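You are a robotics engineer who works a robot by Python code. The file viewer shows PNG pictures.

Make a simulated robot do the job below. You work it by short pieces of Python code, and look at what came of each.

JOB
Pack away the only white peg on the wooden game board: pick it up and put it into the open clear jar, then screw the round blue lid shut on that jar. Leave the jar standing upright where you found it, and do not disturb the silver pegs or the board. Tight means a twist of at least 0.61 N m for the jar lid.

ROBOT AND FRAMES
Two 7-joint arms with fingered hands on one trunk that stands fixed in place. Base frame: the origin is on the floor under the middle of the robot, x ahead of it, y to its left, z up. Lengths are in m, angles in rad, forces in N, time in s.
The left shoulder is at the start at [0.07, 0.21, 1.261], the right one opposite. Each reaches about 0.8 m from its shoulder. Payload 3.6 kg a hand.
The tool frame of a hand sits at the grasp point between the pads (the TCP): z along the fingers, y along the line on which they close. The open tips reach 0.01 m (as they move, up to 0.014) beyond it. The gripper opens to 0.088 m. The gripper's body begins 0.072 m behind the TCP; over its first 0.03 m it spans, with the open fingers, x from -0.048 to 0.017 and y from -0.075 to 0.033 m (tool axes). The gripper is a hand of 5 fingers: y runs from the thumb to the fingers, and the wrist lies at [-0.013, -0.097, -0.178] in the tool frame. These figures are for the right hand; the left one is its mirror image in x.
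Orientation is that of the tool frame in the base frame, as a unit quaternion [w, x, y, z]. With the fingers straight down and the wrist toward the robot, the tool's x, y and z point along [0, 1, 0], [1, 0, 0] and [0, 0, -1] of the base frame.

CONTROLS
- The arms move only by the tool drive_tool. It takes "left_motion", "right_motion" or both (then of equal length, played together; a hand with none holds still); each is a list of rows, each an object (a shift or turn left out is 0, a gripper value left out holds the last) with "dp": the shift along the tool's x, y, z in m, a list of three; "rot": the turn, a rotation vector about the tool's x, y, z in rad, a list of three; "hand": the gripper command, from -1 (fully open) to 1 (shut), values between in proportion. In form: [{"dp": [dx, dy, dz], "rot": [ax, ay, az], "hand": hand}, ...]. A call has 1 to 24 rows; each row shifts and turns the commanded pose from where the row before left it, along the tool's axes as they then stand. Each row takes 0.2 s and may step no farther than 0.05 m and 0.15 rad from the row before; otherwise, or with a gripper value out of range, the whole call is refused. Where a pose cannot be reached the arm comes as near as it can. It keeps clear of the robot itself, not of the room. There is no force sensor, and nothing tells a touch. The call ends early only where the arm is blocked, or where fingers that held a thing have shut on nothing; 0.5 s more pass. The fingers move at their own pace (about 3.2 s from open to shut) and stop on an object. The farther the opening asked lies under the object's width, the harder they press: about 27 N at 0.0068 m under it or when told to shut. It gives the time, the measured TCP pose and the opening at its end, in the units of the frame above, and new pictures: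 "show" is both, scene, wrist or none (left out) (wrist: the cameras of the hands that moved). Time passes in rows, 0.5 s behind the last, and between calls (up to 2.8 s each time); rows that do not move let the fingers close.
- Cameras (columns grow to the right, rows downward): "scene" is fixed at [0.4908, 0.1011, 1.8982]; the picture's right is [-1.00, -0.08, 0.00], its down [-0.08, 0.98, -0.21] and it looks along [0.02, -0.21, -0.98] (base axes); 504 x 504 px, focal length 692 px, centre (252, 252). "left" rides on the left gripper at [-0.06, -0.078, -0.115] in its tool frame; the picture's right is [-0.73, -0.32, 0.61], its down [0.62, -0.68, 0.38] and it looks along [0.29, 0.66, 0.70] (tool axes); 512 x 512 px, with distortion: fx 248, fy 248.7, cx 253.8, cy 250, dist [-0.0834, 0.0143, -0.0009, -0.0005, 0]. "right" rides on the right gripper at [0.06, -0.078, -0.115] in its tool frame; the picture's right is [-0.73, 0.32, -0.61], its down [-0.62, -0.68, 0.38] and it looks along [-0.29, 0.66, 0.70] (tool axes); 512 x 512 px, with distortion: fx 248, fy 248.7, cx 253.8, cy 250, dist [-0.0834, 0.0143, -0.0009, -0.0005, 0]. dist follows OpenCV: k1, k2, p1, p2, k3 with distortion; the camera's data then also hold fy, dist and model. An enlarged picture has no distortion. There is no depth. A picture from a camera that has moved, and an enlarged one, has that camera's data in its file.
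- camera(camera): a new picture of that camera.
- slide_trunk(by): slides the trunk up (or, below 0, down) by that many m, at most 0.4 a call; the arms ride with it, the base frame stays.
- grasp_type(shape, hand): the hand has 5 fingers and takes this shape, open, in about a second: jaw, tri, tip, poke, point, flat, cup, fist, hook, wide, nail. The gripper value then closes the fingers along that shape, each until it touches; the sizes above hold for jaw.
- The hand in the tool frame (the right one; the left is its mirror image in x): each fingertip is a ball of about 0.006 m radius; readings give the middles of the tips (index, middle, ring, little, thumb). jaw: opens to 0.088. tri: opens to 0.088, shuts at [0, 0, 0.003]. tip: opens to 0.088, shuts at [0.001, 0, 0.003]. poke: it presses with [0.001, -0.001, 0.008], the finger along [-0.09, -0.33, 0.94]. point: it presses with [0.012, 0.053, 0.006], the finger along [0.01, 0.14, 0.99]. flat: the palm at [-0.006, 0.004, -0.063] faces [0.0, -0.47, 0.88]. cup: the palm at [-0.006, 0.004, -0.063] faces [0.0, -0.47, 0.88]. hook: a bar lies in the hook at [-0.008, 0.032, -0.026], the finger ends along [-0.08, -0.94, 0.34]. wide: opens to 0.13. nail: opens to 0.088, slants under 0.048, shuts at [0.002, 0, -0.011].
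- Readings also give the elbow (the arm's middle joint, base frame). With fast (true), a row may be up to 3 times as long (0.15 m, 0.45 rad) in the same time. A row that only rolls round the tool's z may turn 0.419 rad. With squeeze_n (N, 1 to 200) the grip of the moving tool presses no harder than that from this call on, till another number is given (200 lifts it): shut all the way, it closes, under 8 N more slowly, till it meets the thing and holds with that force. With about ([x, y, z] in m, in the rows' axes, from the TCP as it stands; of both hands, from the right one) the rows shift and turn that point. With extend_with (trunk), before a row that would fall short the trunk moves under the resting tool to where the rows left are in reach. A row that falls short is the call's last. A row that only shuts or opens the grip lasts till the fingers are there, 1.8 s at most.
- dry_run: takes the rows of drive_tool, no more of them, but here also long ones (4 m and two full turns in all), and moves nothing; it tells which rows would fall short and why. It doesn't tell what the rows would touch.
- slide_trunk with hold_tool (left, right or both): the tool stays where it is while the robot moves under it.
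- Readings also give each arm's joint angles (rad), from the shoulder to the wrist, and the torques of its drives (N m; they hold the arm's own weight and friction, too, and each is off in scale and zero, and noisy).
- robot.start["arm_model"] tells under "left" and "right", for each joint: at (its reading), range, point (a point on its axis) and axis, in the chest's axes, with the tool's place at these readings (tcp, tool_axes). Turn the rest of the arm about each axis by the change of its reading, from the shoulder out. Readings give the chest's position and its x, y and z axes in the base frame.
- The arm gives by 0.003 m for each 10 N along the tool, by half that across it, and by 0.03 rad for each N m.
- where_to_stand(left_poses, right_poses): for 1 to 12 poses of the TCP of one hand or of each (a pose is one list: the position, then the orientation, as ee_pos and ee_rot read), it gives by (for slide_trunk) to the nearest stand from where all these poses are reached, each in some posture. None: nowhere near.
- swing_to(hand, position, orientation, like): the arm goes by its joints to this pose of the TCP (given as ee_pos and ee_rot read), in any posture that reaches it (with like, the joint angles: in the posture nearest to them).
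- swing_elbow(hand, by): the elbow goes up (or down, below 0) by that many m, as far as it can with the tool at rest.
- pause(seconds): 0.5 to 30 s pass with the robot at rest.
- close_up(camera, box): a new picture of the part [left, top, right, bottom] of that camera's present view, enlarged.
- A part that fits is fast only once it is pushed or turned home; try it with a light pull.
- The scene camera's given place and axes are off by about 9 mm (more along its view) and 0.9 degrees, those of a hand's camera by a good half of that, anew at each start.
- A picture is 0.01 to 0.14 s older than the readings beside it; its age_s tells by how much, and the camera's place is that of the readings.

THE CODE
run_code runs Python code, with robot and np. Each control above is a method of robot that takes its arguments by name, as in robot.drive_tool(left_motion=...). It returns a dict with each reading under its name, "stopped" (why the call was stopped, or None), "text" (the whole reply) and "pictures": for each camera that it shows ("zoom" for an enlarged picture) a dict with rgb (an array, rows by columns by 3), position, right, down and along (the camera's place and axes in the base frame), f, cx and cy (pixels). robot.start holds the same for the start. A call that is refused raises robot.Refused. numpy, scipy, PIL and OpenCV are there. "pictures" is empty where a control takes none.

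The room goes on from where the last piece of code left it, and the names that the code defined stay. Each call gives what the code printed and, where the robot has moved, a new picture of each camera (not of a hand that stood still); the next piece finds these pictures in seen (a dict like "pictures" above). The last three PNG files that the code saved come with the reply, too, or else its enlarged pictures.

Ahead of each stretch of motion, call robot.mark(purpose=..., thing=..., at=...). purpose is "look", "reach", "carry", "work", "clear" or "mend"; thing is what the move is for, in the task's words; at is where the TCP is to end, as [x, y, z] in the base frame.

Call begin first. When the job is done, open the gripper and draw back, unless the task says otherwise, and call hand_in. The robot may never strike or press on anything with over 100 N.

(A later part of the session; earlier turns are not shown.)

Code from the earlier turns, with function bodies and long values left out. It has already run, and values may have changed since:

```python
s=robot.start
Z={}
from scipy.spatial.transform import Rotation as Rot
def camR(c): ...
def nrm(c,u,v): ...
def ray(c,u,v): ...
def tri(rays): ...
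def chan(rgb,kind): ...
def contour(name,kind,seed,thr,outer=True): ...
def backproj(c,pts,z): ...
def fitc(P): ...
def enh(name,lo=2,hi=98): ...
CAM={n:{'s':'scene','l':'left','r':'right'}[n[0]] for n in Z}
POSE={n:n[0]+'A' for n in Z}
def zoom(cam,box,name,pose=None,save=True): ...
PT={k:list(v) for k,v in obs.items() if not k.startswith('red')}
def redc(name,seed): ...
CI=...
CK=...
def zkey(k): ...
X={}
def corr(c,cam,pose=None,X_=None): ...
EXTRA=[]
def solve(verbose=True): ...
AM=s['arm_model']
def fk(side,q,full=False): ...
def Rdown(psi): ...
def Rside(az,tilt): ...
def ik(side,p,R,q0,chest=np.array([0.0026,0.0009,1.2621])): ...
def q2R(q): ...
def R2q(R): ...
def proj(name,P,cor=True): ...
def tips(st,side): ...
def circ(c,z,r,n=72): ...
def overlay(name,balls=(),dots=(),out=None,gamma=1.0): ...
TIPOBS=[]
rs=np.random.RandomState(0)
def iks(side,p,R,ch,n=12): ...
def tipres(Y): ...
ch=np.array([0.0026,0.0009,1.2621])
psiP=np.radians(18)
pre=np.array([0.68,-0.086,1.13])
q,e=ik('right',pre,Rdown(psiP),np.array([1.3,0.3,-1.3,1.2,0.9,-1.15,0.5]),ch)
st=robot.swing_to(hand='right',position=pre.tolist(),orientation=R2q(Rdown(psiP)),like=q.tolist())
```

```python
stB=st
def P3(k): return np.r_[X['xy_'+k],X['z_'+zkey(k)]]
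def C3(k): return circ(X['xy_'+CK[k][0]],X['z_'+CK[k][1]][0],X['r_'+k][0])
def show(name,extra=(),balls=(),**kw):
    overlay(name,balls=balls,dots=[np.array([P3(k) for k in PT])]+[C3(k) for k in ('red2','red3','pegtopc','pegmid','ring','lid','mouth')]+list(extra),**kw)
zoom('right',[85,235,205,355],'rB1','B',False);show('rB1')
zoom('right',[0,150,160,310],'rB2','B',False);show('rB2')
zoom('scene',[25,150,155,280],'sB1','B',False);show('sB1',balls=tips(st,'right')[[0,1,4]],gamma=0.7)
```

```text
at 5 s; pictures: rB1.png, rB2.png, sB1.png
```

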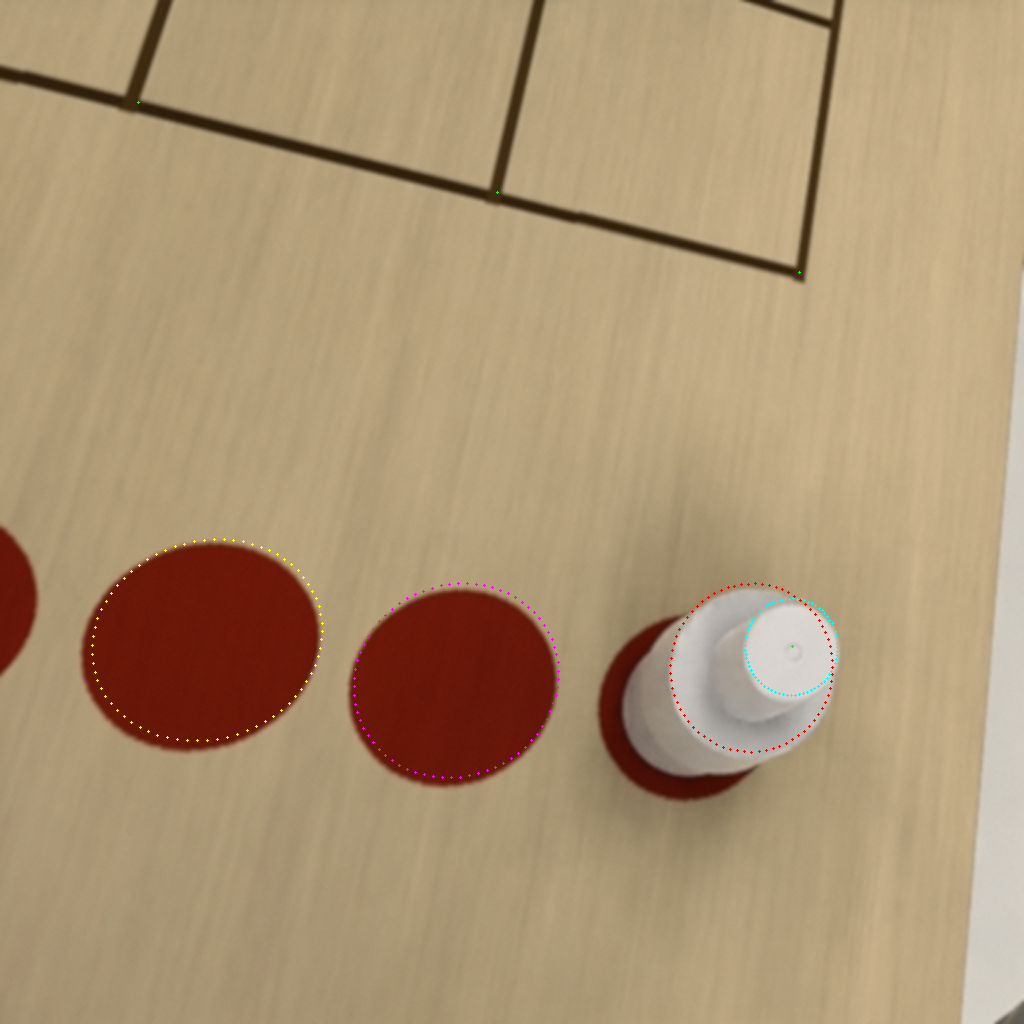

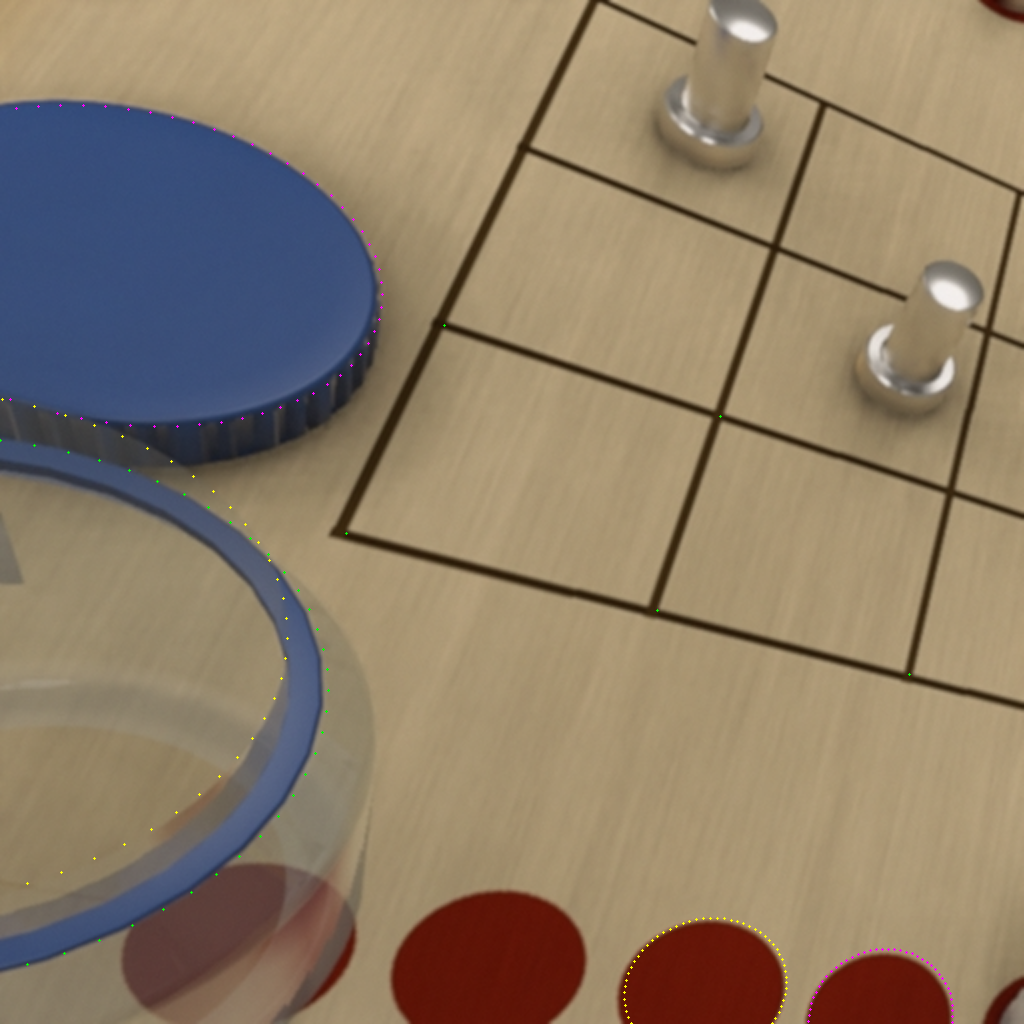

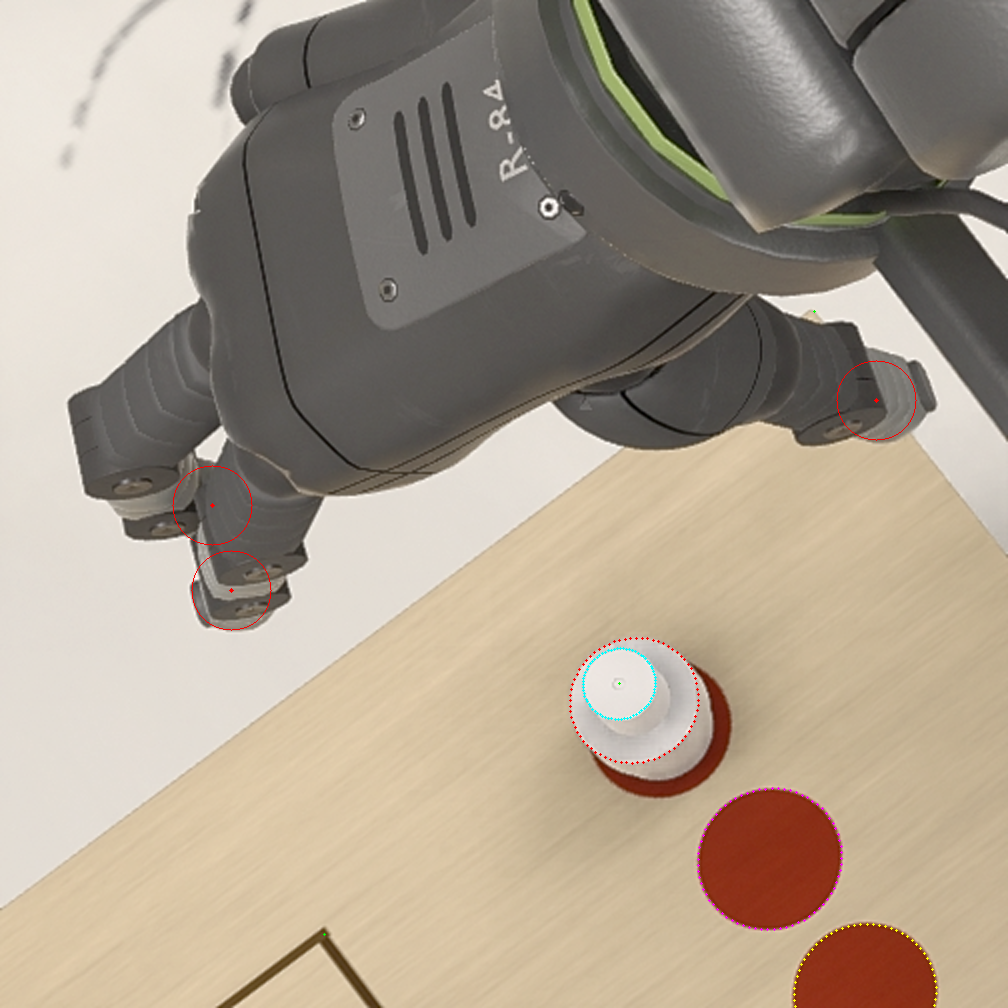

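```python
def addpt(n,d):
    for k,(u,v) in d.items(): PT[k].append((n,u/2,v/2))
addpt('rB1',{'g10':(131,104),'g20':(496,197),'g30':(801,276),'pegtop':(793,653)})
addpt('rB2',{'g00':(339,534),'g01':(440,324),'g11':(719,416)})
CI['red2'].append(('rB1',redc('rB1',(226,343))));CI['red3'].append(('rB1',redc('rB1',(100,323))))
CI['lid'].append(('rB2',np.array([(60,100),(200,121),(300,176),(365,245),(376,300),(345,362),(270,404),(160,421),(60,411)])/2))
CI['ring'].append(('rB2',np.array([(10,441),(100,462),(200,506),(280,577),(321,660),(315,745),(283,802),(220,868),(120,927),(10,967)])/2))
T=tips(stB,'right');TIPOBS+= [('sB1',T[0],np.array([234,592])/2),('sB1',T[4],np.array([887,397])/2)]
D=solve()
state=stB
def cur(side,st=None):
    st=st or state
    return np.array(st[side+'_ee_pos']),q2R(st[side+'_ee_rot'])
def g2h(gap,full=0.088): return float(np.clip(1-2*gap/full,-1,1))
def rows_from(p0,R0,poses,hands=None):
    rows=[]
    for i,(p,R) in enumerate(poses):
        r={'dp':(R0.T@(p-p0)).tolist(),'rot':Rot.from_matrix(R0.T@R).as_rotvec().tolist()}
        if hands is not None and hands[i] is not None: r['hand']=float(hands[i])
        rows.append(r);p0,R0=p,R
    return rows
def slerp(R0,R1,t): return R0@Rot.from_rotvec(t*Rot.from_matrix(R0.T@R1).as_rotvec()).as_matrix()
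def ease(n,k=0.6):
    t=np.arange(1,n+1)/n; return (1-k)*t+k*(3*t*t-2*t**3)
def line(p0,R0,p1,R1,n,k=0.6): return [(p0+(p1-p0)*t,slerp(R0,R1,t)) for t in ease(n,k)]
def bez(ctrl,R0,R1,n,k=0.6):
    from math import comb
    m=len(ctrl)-1;u=np.linspace(0,1,400)
    B=sum(comb(m,i)*((1-u)**(m-i)*u**i)[:,None]*np.array(c) for i,c in enumerate(ctrl))
    L=np.r_[0,np.cumsum(np.linalg.norm(np.diff(B,axis=0),axis=1))];L/=L[-1]
    return [(np.array([np.interp(t,L,B[:,j]) for j in range(3)]),slerp(R0,R1,t)) for t in ease(n,k)]
def rep(st,sides=('left','right')):
    print('t',st['clock'],'stopped',st['stopped'])
    for sd in sides:
        p,R=cur(sd,st)
        print(sd,p,'yaw',round(np.degrees(np.arctan2(R[1,1],R[0,1])),2),'z',R[:,2],'gap',st[sd+'_finger_gap'])
        print('  tips',st[sd+'_fingertips']);print('  q',st[sd+'_joint angles'],'tau',st[sd+'_joint torques'],'elbow',st[sd+'_elbow'])
peg=P3('pegtop')
CMD={'right':(pre.copy(),Rdown(psiP)),'left':cur('left')}
p0,R0=cur('right'); p1=peg+[0,0,0.022]
poses=bez([p0,p1+[0,0,0.06],p1],R0,Rdown(psiP),10)
hs=np.linspace(-1,g2h(0.034),11)[1:]
state=robot.drive_tool(right_motion=rows_from(p0,R0,poses,hs));print(p1);rep(state,['right'])
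```

```text
xy_pegtop [ 0.6929 -0.0806] +- [0.0009 0.0006]
z_pegtop [1.0034] +- [0.0021]
xy_g00 [0.6515 0.0642] +- [0.0009 0.0007]
z_board [0.9678] +- [0.0021]
xy_g10 [0.6838 0.0299] +- [0.001  0.0007]
xy_g01 [0.6857 0.0962] +- [0.001  0.0007]
xy_corner1 [0.5021 0.0259] +- [0.0008 0.0007]
xy_g30 [ 0.7474 -0.0387] +- [0.0011 0.0007]
xy_g20 [ 0.7157 -0.0043] +- [0.001  0.0007]
xy_g11 [0.7177 0.0618] +- [0.0011 0.0007]
xy_corner2 [ 0.6741 -0.1595] +- [0.0011 0.0009]
xy_jar [0.5933 0.0277] +- [0.0007 0.0005]
xy_lid [0.6493 0.112 ] +- [0.0009 0.0006]
xy_red2 [ 0.6705 -0.0585] +- [0.0009 0.0006]
xy_red3 [ 0.651  -0.0358] +- [0.0009 0.0006]
z_ring [1.0503] +- [0.002]
z_mouth [1.0665] +- [0.0021]
z_jarsh [1.0348] +- [0.0037]
z_label_lo [0.9978] +- [0.0022]
z_label_hi [1.0281] +- [0.0021]
z_lid [0.9824] +- [0.0021]
z_pegmid [0.9904] +- [0.0021]
r_ring [0.0304] +- [0.0001]
r_lid [0.03] +- [0.0001]
r_red2 [0.0127] +- [0.0001]
r_red3 [0.0126] +- [0.0001]
r_pegtopc [0.0062] +- [0.0001]
r_pegmid [0.0112] +- [0.0001]
r_pegbase [0.0095] +- [0.0001]
r_mouth [0.0269] +- [0.0004]
r_jarsh [0.0354] +- [0.0005]
r_jarbase [0.0338] +- [0.0004]
r_label_lo [0.0365] +- [0.0003]
r_label_hi [0.0364] +- [0.0003]
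cam_scene [-0.0002  0.0038 -0.0079 -0.0065  0.0094 -0.0037] +- [0.0019 0.0018 0.0019 0.0023 0.0025 0.0019]
cam_left [-0.0016 -0.0011 -0.0005 -0.0043  0.0056 -0.0009] +- [0.0012 0.0009 0.0015 0.0024 0.0024 0.0022]
cam_right [ 0.0032  0.0001 -0.0096  0.0095  0.0079 -0.0041] +- [0.0011 0.0009 0.0014 0.0022 0.0022 0.002 ]
pose_lA [-0.     -0.     -0.     -0.0004  0.0004 -0.0001] +- [0.0004 0.0004 0.0004 0.0015 0.0015 0.0014]
pose_rA [ 0.0002  0.0001 -0.0001 -0.0004  0.0002  0.0003] +- [0.0004 0.0004 0.0004 0.0012 0.0013 0.0012]
tipoff [ 0.0023 -0.    ] +- [0.0016 0.0015]
pose_rB [-0.0001 -0.0001  0.0001  0.001   0.0004 -0.0006] +- [0.0004 0.0004 0.0004 0.0013 0.0013 0.0012]
cost 72.68464311150781
[ 0.6929 -0.0806  1.0254]
t 7.5 stopped None
right [ 0.6917 -0.0813  1.0264] yaw 18.23 z [-0.0012 -0.0016 -1.    ] gap 0.0329
  tips [[0.0071, 0.0207, 0.0036], [-0.0075, 0.0204, 0.0023], [-0.0215, -0.0057, -0.0468], [-0.0296, -0.0074, -0.0523], [-0.0001, -0.0231, 0.0033]]
  q [1.276, 0.339, -1.196, 1.096, 0.949, -1.077, 0.415] tau [18.36, 1.14, 7.16, 3.72, -0.26, 0.51, 0.1] elbow [0.3598, -0.2859, 1.1858]
at 8 s; pictures: scene, right
```

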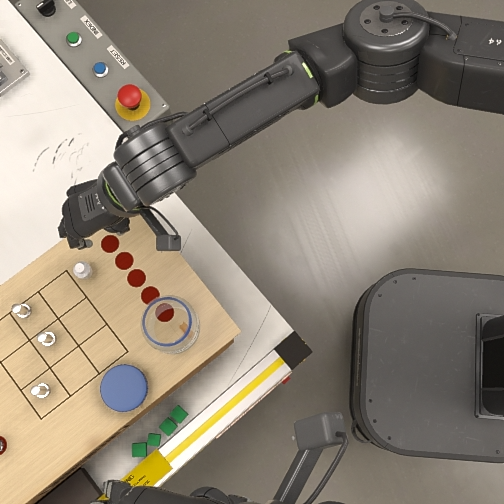

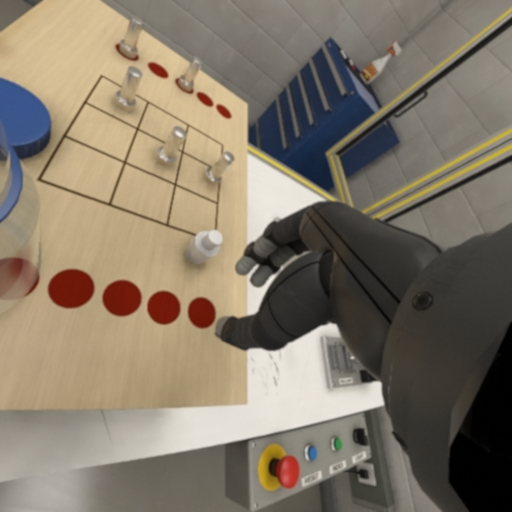

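```python
stC=state
zoom('right',[165,205,305,345],'rC1','C',False);show('rC1',balls=tips(state,'right')[[0,1,4]])
zoom('scene',[45,225,125,305],'sC1','C',False);show('sC1',balls=tips(state,'right')[[0,1,4]])
zoom('scene',[0,230,220,450],'sC2','C',False);show('sC2')
```

```text
at 8 s; pictures: rC1.png, sC1.png, sC2.png
```

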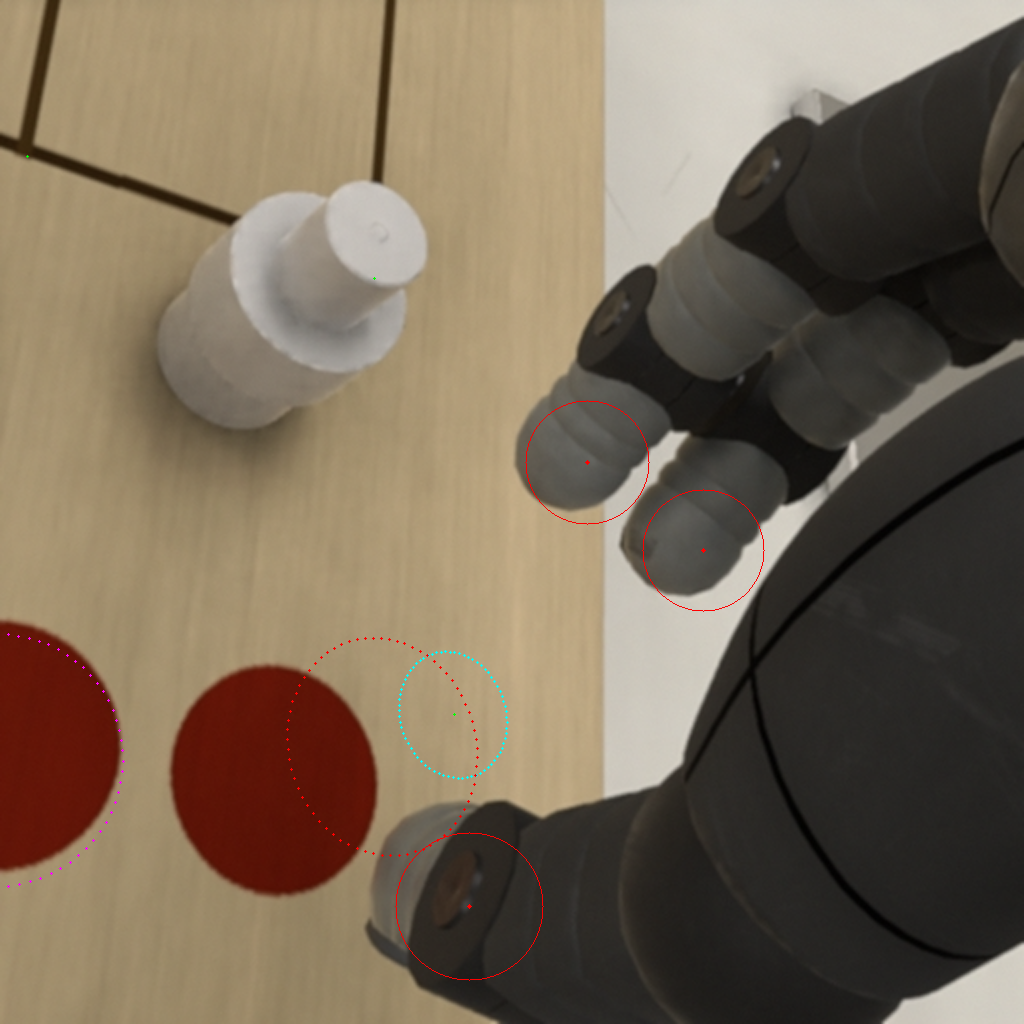

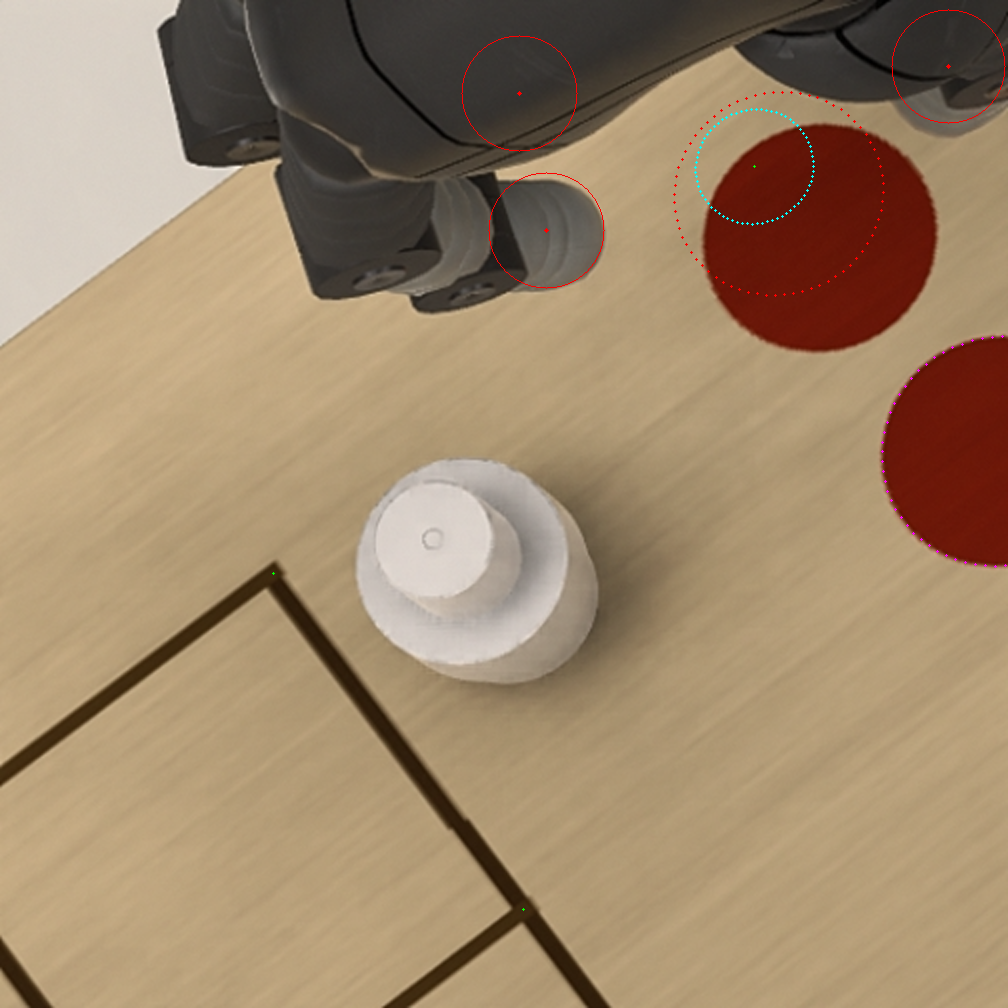

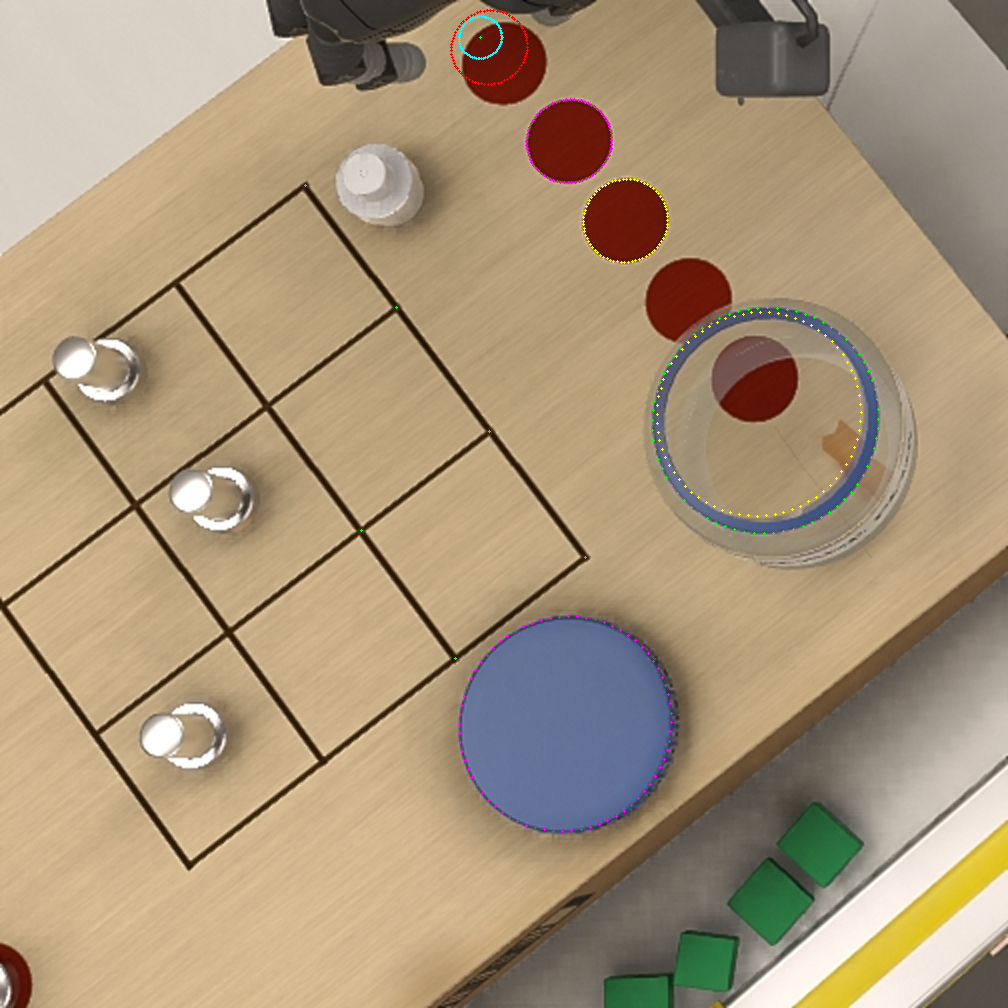

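```python
PT['peg2']=[]; X['xy_peg2']=np.array([0.725,-0.035]);X['z_peg2']=np.array([1.003])
addpt('rC1',{'peg2':(379,233),'g20':(25,150)});addpt('sC1',{'peg2':(433,538.5),'g20':(523,909),'g30':(274,573)})
CI['red1']=[('rC1',contour('rC1','red',(137,390),-80)),('sC1',redc('sC1',(410,120)))];CK['red1']=('red1','board');X['xy_red1']=X['xy_pegtop'].copy();X['r_red1']=np.array([0.0126])
CI['red1'][1]=('sC1',np.array([(703,240),(820,124),(937,236),(818,352),(737,320),(902,318),(738,158)])/2)
zoom('right',[20,130,180,330],'rC2','C',False)
for k in ('red2','red3'):
    sd=proj('rC2',np.r_[X['xy_'+k],X['z_board']])[0][0]
    CI[k].append(('rC2',contour('rC2','red',sd,-80)))
T=tips(stC,'right');TIPOBS+= [('rC1',T[0],np.array([571,456])/2),('rC1',T[1],np.array([684,540])/2),('sC1',T[0],np.array([550,236])/2),('sC1',T[4],np.array([947,80])/2)]
D=solve();print(tipres(X).reshape(-1,2)*1.2)
print({k:np.round(v,2) for k,v in D.items() if 'C' in k[1]})
show('rC2');show('rC1',balls=T[[0,1,4]])
```

```text
xy_pegtop [ 0.6933 -0.0807] +- [0.0007 0.0005]
z_pegtop [1.0024] +- [0.0019]
xy_g00 [0.6519 0.0644] +- [0.0007 0.0005]
z_board [0.9667] +- [0.0019]
xy_g10 [0.6842 0.03  ] +- [0.0007 0.0005]
xy_g01 [0.6862 0.0964] +- [0.0008 0.0005]
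xy_corner1 [0.5022 0.026 ] +- [0.0006 0.0006]
xy_g30 [ 0.748  -0.0388] +- [0.0008 0.0005]
xy_g20 [ 0.7162 -0.0043] +- [0.0008 0.0005]
xy_g11 [0.7183 0.062 ] +- [0.0008 0.0005]
xy_corner2 [ 0.6745 -0.1598] +- [0.0009 0.0007]
xy_jar [0.5934 0.0277] +- [0.0006 0.0004]
xy_lid [0.6496 0.1122] +- [0.0007 0.0005]
xy_red2 [ 0.6709 -0.0586] +- [0.0007 0.0005]
xy_red3 [ 0.6513 -0.0358] +- [0.0007 0.0005]
z_ring [1.0495] +- [0.0019]
z_mouth [1.0657] +- [0.002]
z_jarsh [1.0341] +- [0.0036]
z_label_lo [0.9969] +- [0.002]
z_label_hi [1.0272] +- [0.002]
z_lid [0.9815] +- [0.002]
z_pegmid [0.9893] +- [0.0019]
r_ring [0.0305] +- [0.0001]
r_lid [0.0301] +- [0.0001]
r_red2 [0.0127] +- [0.0001]
r_red3 [0.0126] +- [0.0001]
r_pegtopc [0.0062] +- [0.0001]
r_pegmid [0.0112] +- [0.0001]
r_pegbase [0.0095] +- [0.0001]
r_mouth [0.027] +- [0.0004]
r_jarsh [0.0355] +- [0.0005]
r_jarbase [0.0338] +- [0.0004]
r_label_lo [0.0365] +- [0.0003]
r_label_hi [0.0365] +- [0.0003]
cam_scene [ 0.0001  0.0037 -0.0086 -0.0066  0.009  -0.0037] +- [0.0017 0.0017 0.0019 0.002  0.0021 0.0018]
cam_left [-0.0015 -0.001  -0.0006 -0.0044  0.0051 -0.0007] +- [0.0012 0.0009 0.0015 0.0022 0.0022 0.0021]
cam_right [ 0.0033  0.0006 -0.0098  0.0091  0.0083 -0.0041] +- [0.0011 0.0008 0.0014 0.0019 0.0019 0.0019]
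pose_lA [-0.     -0.     -0.     -0.0004  0.0004 -0.0001] +- [0.0004 0.0004 0.0004 0.0015 0.0015 0.0014]
pose_rA [ 0.0002 -0.0001 -0.0001 -0.0001 -0.0002  0.0005] +- [0.0004 0.0004 0.0004 0.0012 0.0012 0.0012]
tipoff [ 0.0023 -0.    ] +- [0.0016 0.0015]
pose_rB [-0.0003 -0.0004  0.0005  0.0018  0.0004 -0.0003] +- [0.0003 0.0004 0.0004 0.0013 0.0012 0.0012]
xy_peg2 [ 0.7221 -0.0382] +- [0.0008 0.0005]
z_peg2 [1.0024] +- [0.0019]
xy_red1 [ 0.6932 -0.0808] +- [0.0007 0.0005]
r_red1 [0.0128] +- [0.0001]
pose_rC [ 0.0002  0.0005 -0.0004 -0.0009  0.0004 -0.0005] +- [0.0003 0.0004 0.0004 0.0014 0.0014 0.0014]
cost 79.62019966640999
[[ 0.0857  0.0821]
 [ 0.1435 -0.4076]
 [ 0.51    0.0613]
 [ 1.1559 -0.7035]
 [-0.6321  0.955 ]
 [-0.5364 -0.609 ]
 [ 0.4202  1.2355]
 [-0.2903 -0.4916]
 [ 0.1169 -0.0317]
 [ 0.0624 -1.2354]
 [ 1.2557  0.4087]
 [ 0.0113  0.3041]
 [-1.3777  1.161 ]
 [-0.1013  0.0935]
 [ 0.0367  0.3916]
 [ 0.3447 -0.1061]
 [ 0.7235 -0.861 ]
 [ 1.8423 -0.    ]]
{('g30', 'sC1'): array([-0.17,  0.01]), ('g20', 'rC1'): array([ 0.35, -1.  ]), ('g20', 'sC1'): array([ 0.4 , -0.01]), ('peg2', 'rC1'): array([0.07, 0.04]), ('peg2', 'sC1'): array([0.02, 0.07]), ('red2', 'rC2'): np.float64(0.11), ('red3', 'rC2'): np.float64(0.09), ('red1', 'rC1'): np.float64(0.07), ('red1', 'sC1'): np.float64(0.11)}
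at 8 s; pictures: rC2.png, rC1.png
```

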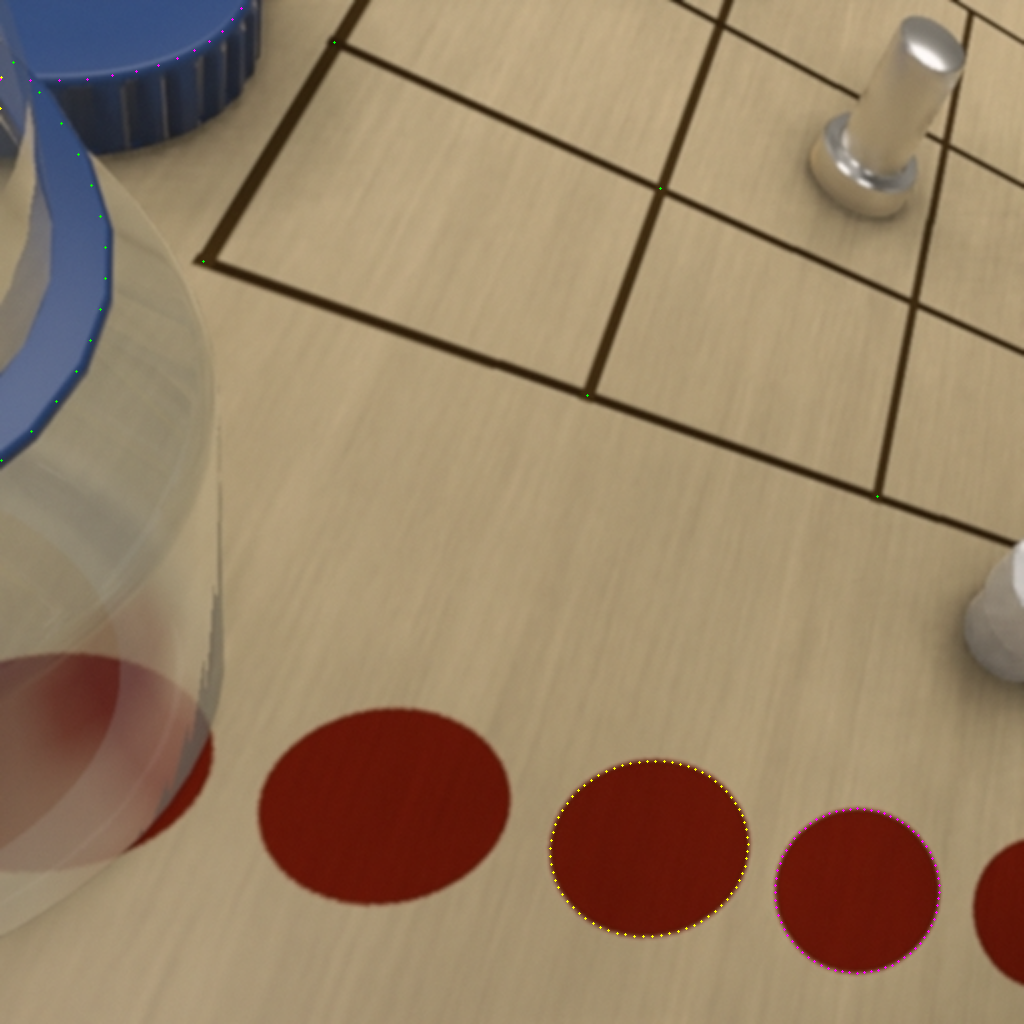

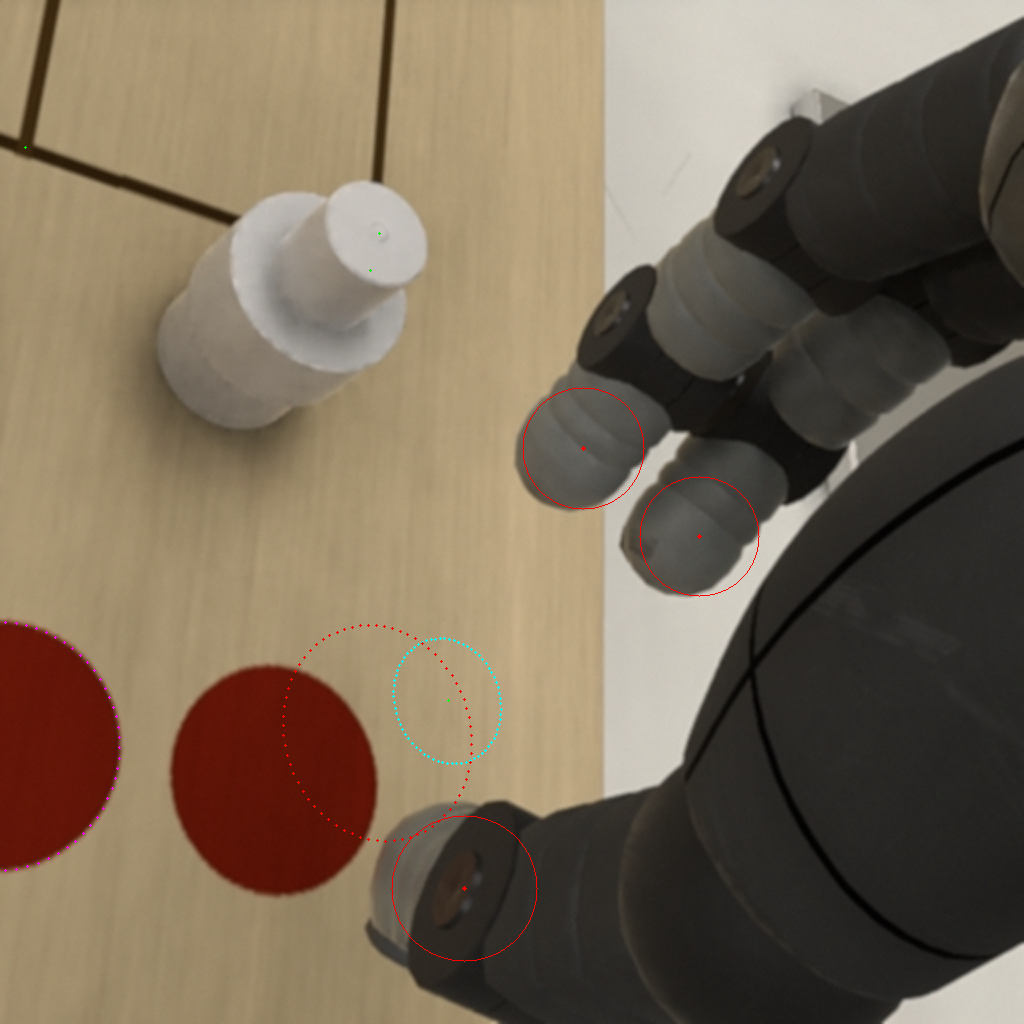

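```python
def tipres(Y):
    r=[]
    for n,P,uv in TIPOBS:
        t,R=corr(Z[n],CAM[n],POSE[n],Y); q=R.T@(P+np.array([0,0,-Y['tipoff'][0]])-t)
        r.append((q[:2]-nrm(Z[n],*uv)[:2]*q[2])/0.001)
    r.append(Y['tipoff']/0.0007)
    return np.concatenate(r)
EXTRA[:]=[tipres]
D=solve(False);peg=P3('peg2');print(peg,X['z_board'],X['z_pegmid'],X['tipoff'])
p0,R0=cur('right'); R1=Rdown(psiP); p1=peg+[0,0,-0.0028]+R1[:,1]*0.0007
top=np.r_[p1[:2],p0[2]+0.003]
poses=bez([p0,top,top,p1],R0,R1,8,0.9)
rows=rows_from(p0,R0,poses)
d=robot.dry_run(right_motion=rows);print(d['text'])
if 'fall short' not in d['text']:
    robot.mark(purpose='reach',thing='white peg',at=p1.tolist())
    state=robot.drive_tool(right_motion=rows);print(p1);rep(state,['right'])
    T=tips(state,'right')[[0,1,4]]
    zoom('right',[180,230,310,360],'rD1','D',False);show('rD1',balls=T)
    zoom('scene',[45,225,125,305],'sD1','D',False);show('sD1',balls=T)
```

```text
cost 82.50297926293274
[ 0.7221 -0.0383  1.0041] [0.9684] [0.991] [0.0006 0.    ]
every row is in reach
right fingertips at the last pose, as now bent (base frame): [[0.741, -0.024, 0.998], [0.746, -0.039, 0.998], [0.724, -0.059, 1.048], [0.726, -0.068, 1.053], [0.702, -0.045, 0.998]]
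[ 0.7227 -0.0381  1.0013]
t 9.8 stopped None
right [ 0.7242 -0.0374  0.9996] yaw 17.73 z [-0.004  -0.0021 -1.    ] gap 0.0329
  tips [[0.0067, 0.0228, 0.0024], [-0.0078, 0.0224, 0.0026], [-0.0215, -0.0057, -0.0468], [-0.0296, -0.0074, -0.0523], [0.0002, -0.0239, 0.0028]]
  q [1.3, 0.082, -1.187, 0.684, 0.949, -0.955, 0.291] tau [20.0, -1.02, 4.89, 3.71, -0.25, 0.44, 0.13] elbow [0.3704, -0.2089, 1.1897]
at 10 s; pictures: scene, right, rD1.png, sD1.png
```

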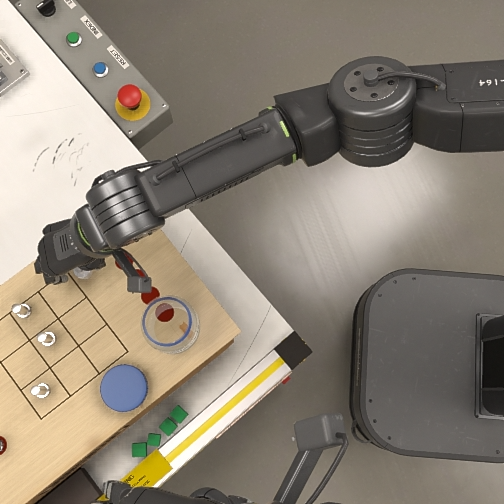

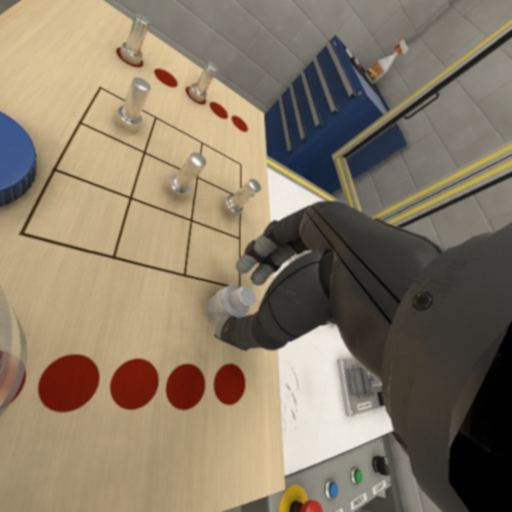

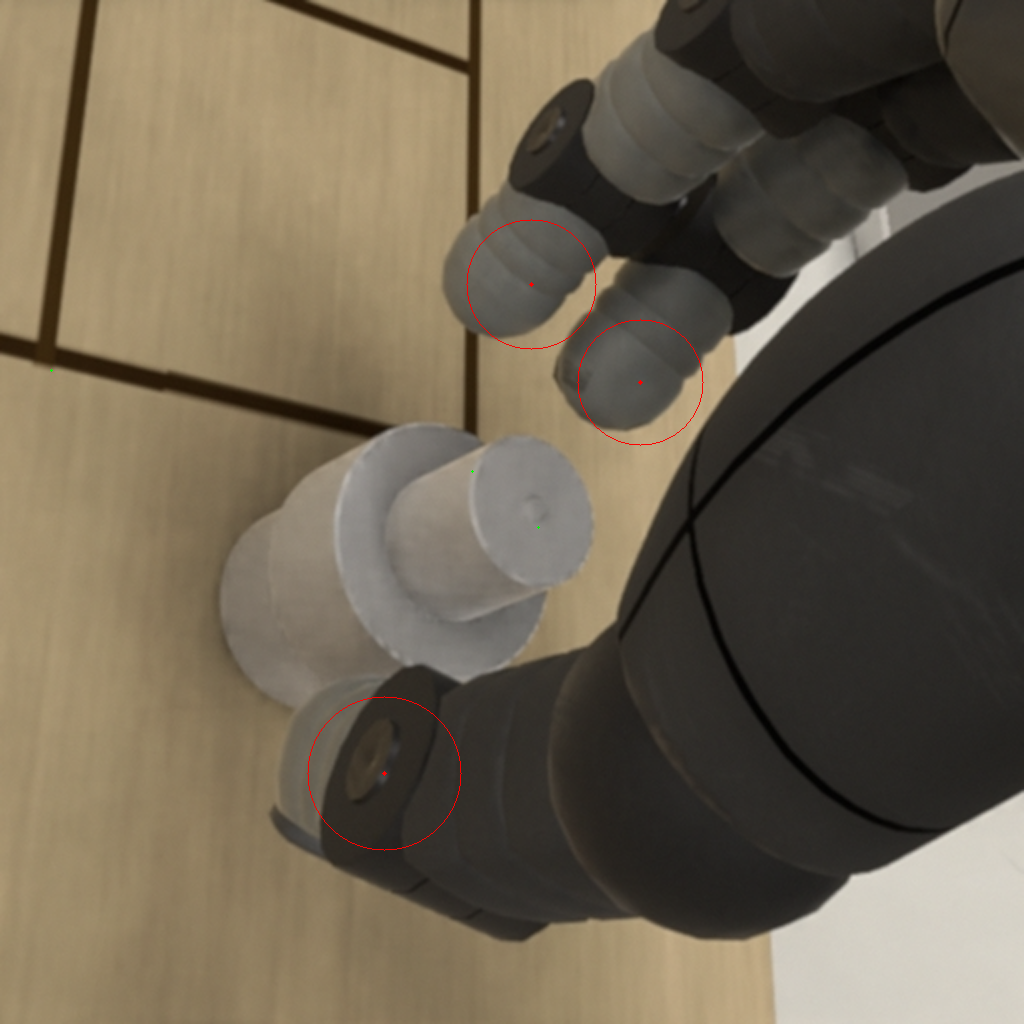

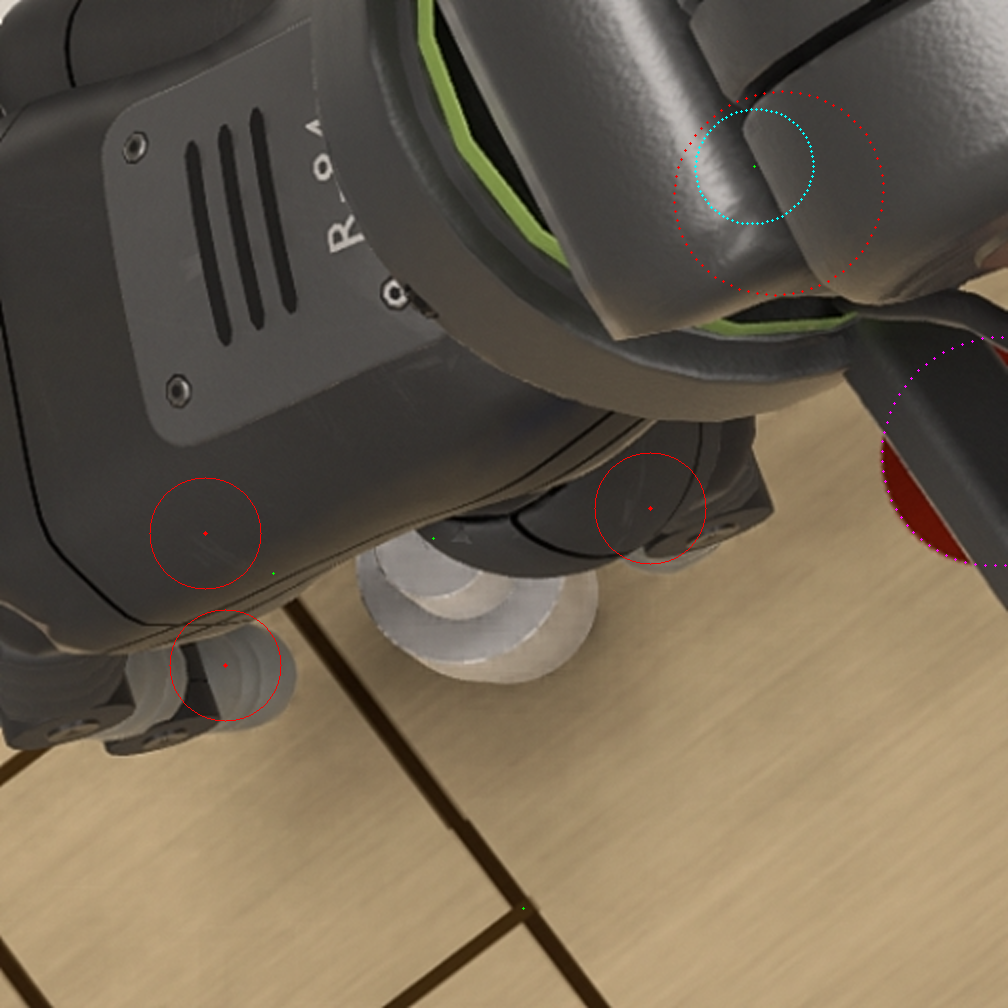

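```python
rows=[{'dp':[0,-0.0005,-0.0018],'hand':g2h(0.026)},{'hand':1.0}]
state=robot.drive_tool(right_motion=rows,squeeze_n=10);rep(state,['right'])
T=tips(state,'right')[[0,1,4]]
zoom('right',[180,230,310,360],'rE1','E',False);show('rE1',balls=T)
zoom('left',[400,170,470,240],'lE1','E',False);show('lE1',balls=T)
```

```text
t 12.0 stopped None
right [ 0.7233 -0.037   1.0024] yaw 17.73 z [-0.0044  0.0007 -1.    ] gap 0.0066
  tips [[0.0083, 0.0083, 0.004], [-0.0071, 0.0082, 0.0024], [-0.0213, -0.0054, -0.051], [-0.0297, -0.0068, -0.0563], [-0.0004, -0.0105, 0.0021]]
  q [1.302, 0.087, -1.185, 0.693, 0.949, -0.962, 0.295] tau [18.72, -0.55, 4.47, 3.41, -0.27, 0.35, 0.08] elbow [0.3708, -0.2084, 1.1926]
at 12 s; pictures: scene, right, rE1.png, lE1.png
```

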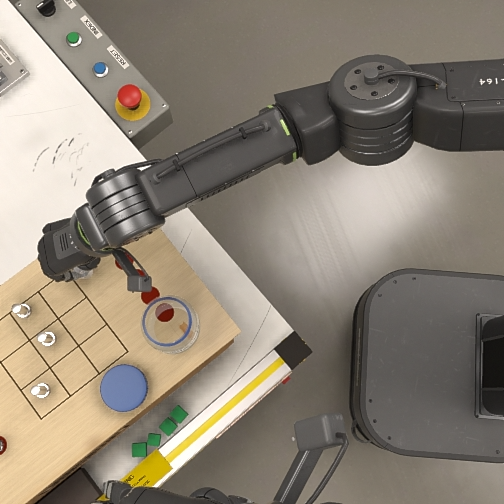

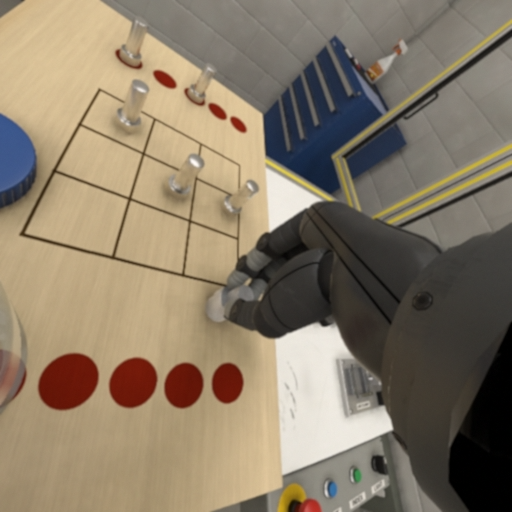

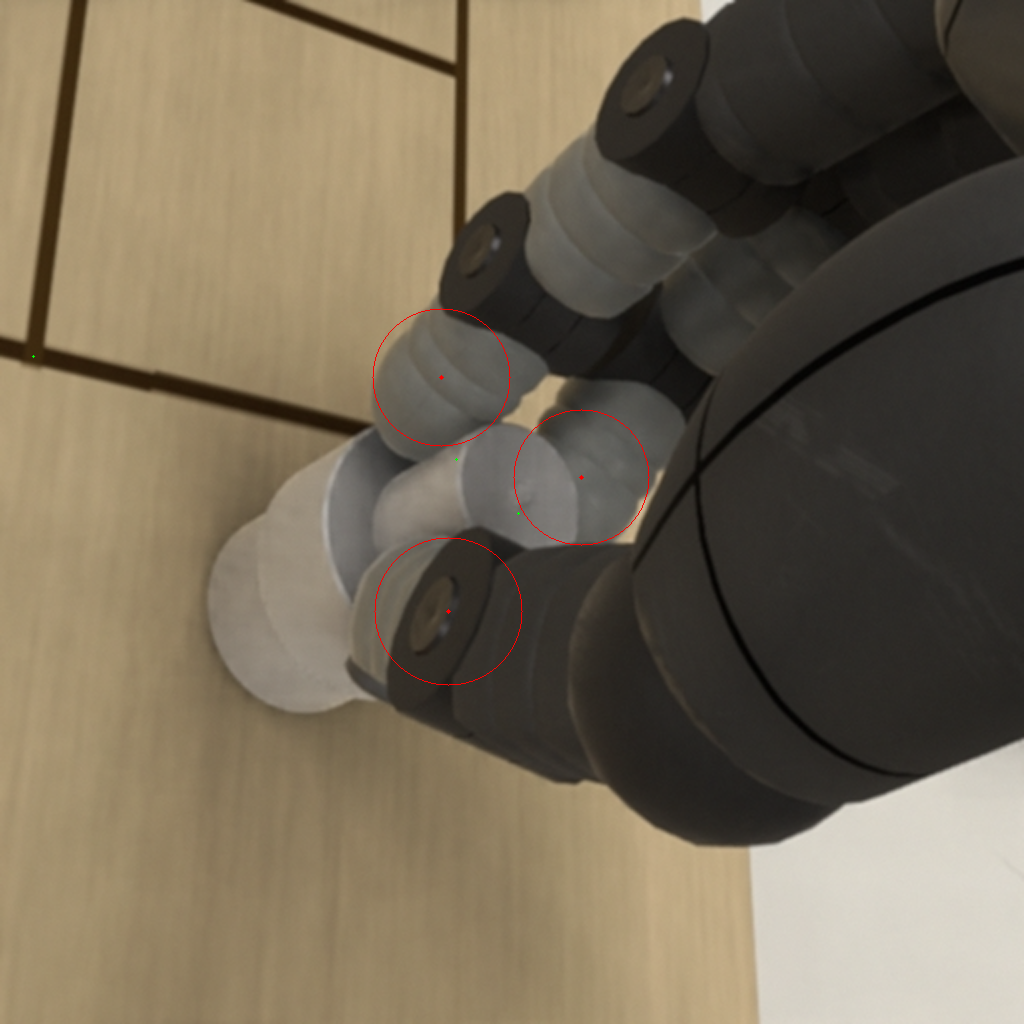

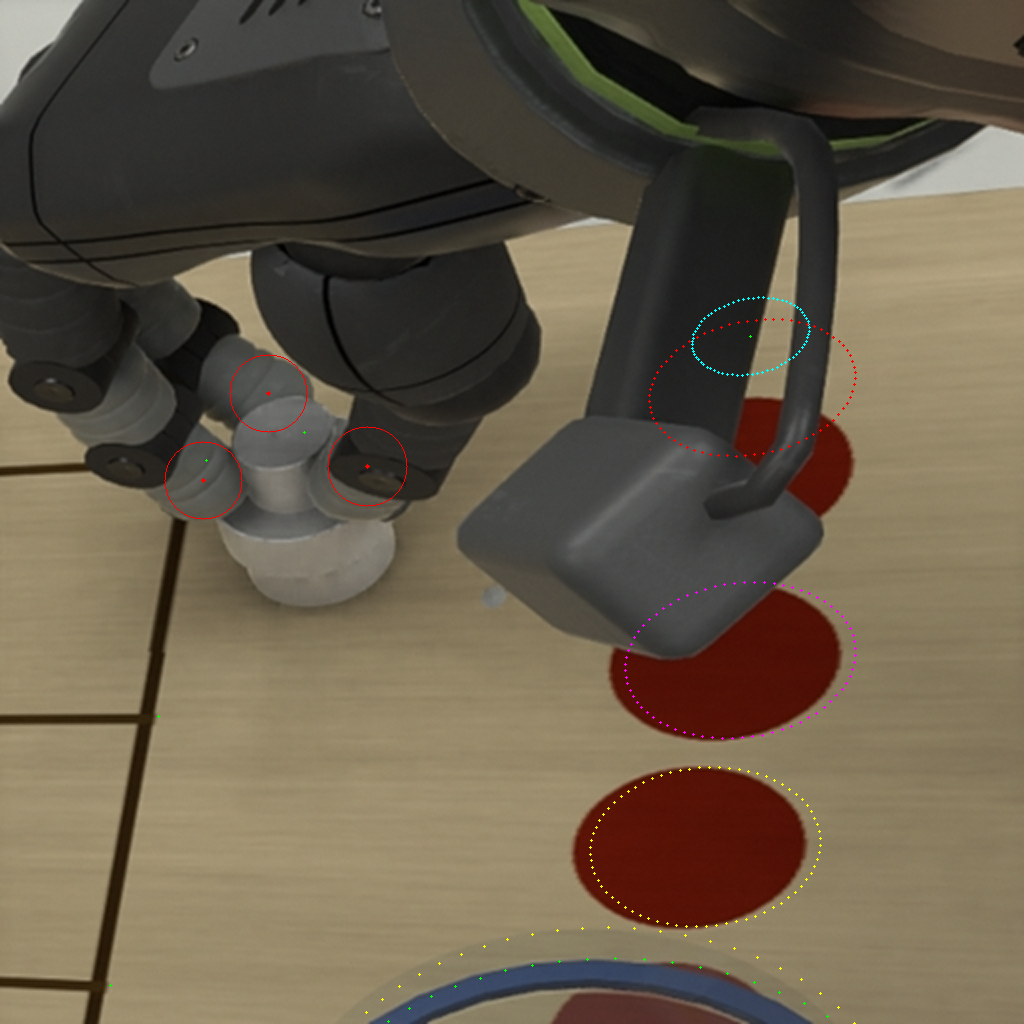

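```python
jar=X['xy_jar'].copy();print(jar,X['z_mouth'],X['z_ring'])
p0,R0=cur('right'); R1=Rdown(np.radians(26)); p1=np.r_[jar,1.112]
poses=bez([p0,p0+[0,0,0.09],np.r_[p0[:2]*0.8+jar*0.2,1.15],np.r_[jar,1.155],p1],R0,R1,14,0.9)
print(np.array([p for p,_ in poses]))
rows=rows_from(p0,R0,poses)
d=robot.dry_run(right_motion=rows);print(d['text'])
if 'fall short' not in d['text']:
    robot.mark(purpose='carry',thing='white peg',at=[float(jar[0]),float(jar[1]),1.066])
    state=robot.drive_tool(right_motion=rows);print(p1);rep(state,['right'])
    T=tips(state,'right')[[0,1,4]]
    zoom('right',[120,230,300,410],'rF1','F',False);show('rF1',balls=T)
    zoom('scene',[100,255,220,375],'sF1','F',False);show('sF1',balls=T)
```

```text
[0.5934 0.0277] [1.0674] [1.0511]
[[ 0.7233 -0.037   1.0074]
 [ 0.723  -0.0368  1.0182]
 [ 0.7218 -0.0363  1.0337]
 [ 0.719  -0.0348  1.053 ]
 [ 0.7131 -0.0319  1.0743]
 [ 0.7027 -0.0268  1.0957]
 [ 0.6875 -0.0192  1.1143]
 [ 0.6684 -0.0097  1.1278]
 [ 0.6478  0.0006  1.1354]
 [ 0.6279  0.0106  1.1373]
 [ 0.6107  0.0191  1.134 ]
 [ 0.5988  0.025   1.1261]
 [ 0.594   0.0274  1.1169]
 [ 0.5934  0.0277  1.112 ]]
every row is in reach
right fingertips at the last pose, as now bent (base frame): [[0.596, 0.037, 1.108], [0.603, 0.024, 1.11], [0.596, 0.005, 1.163], [0.599, -0.004, 1.168], [0.583, 0.021, 1.11]]
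[0.5934 0.0277 1.112 ]
t 15.3 stopped None
right [0.5931 0.0274 1.1116] yaw 26.09 z [-0.004   0.0049 -1.    ] gap 0.0063
  tips [[0.0086, 0.0063, 0.0027], [-0.0083, 0.0063, 0.0027], [-0.0211, -0.0042, -0.0547], [-0.0309, -0.0039, -0.0591], [0.0003, -0.0098, 0.0019]]
  q [1.527, 0.33, -1.417, 1.506, 1.087, -1.218, 0.766] tau [16.61, -0.07, 9.1, 1.18, -0.32, 0.44, 0.06] elbow [0.3682, -0.2823, 1.2535]
at 15 s; pictures: scene, right, rF1.png, sF1.png
```

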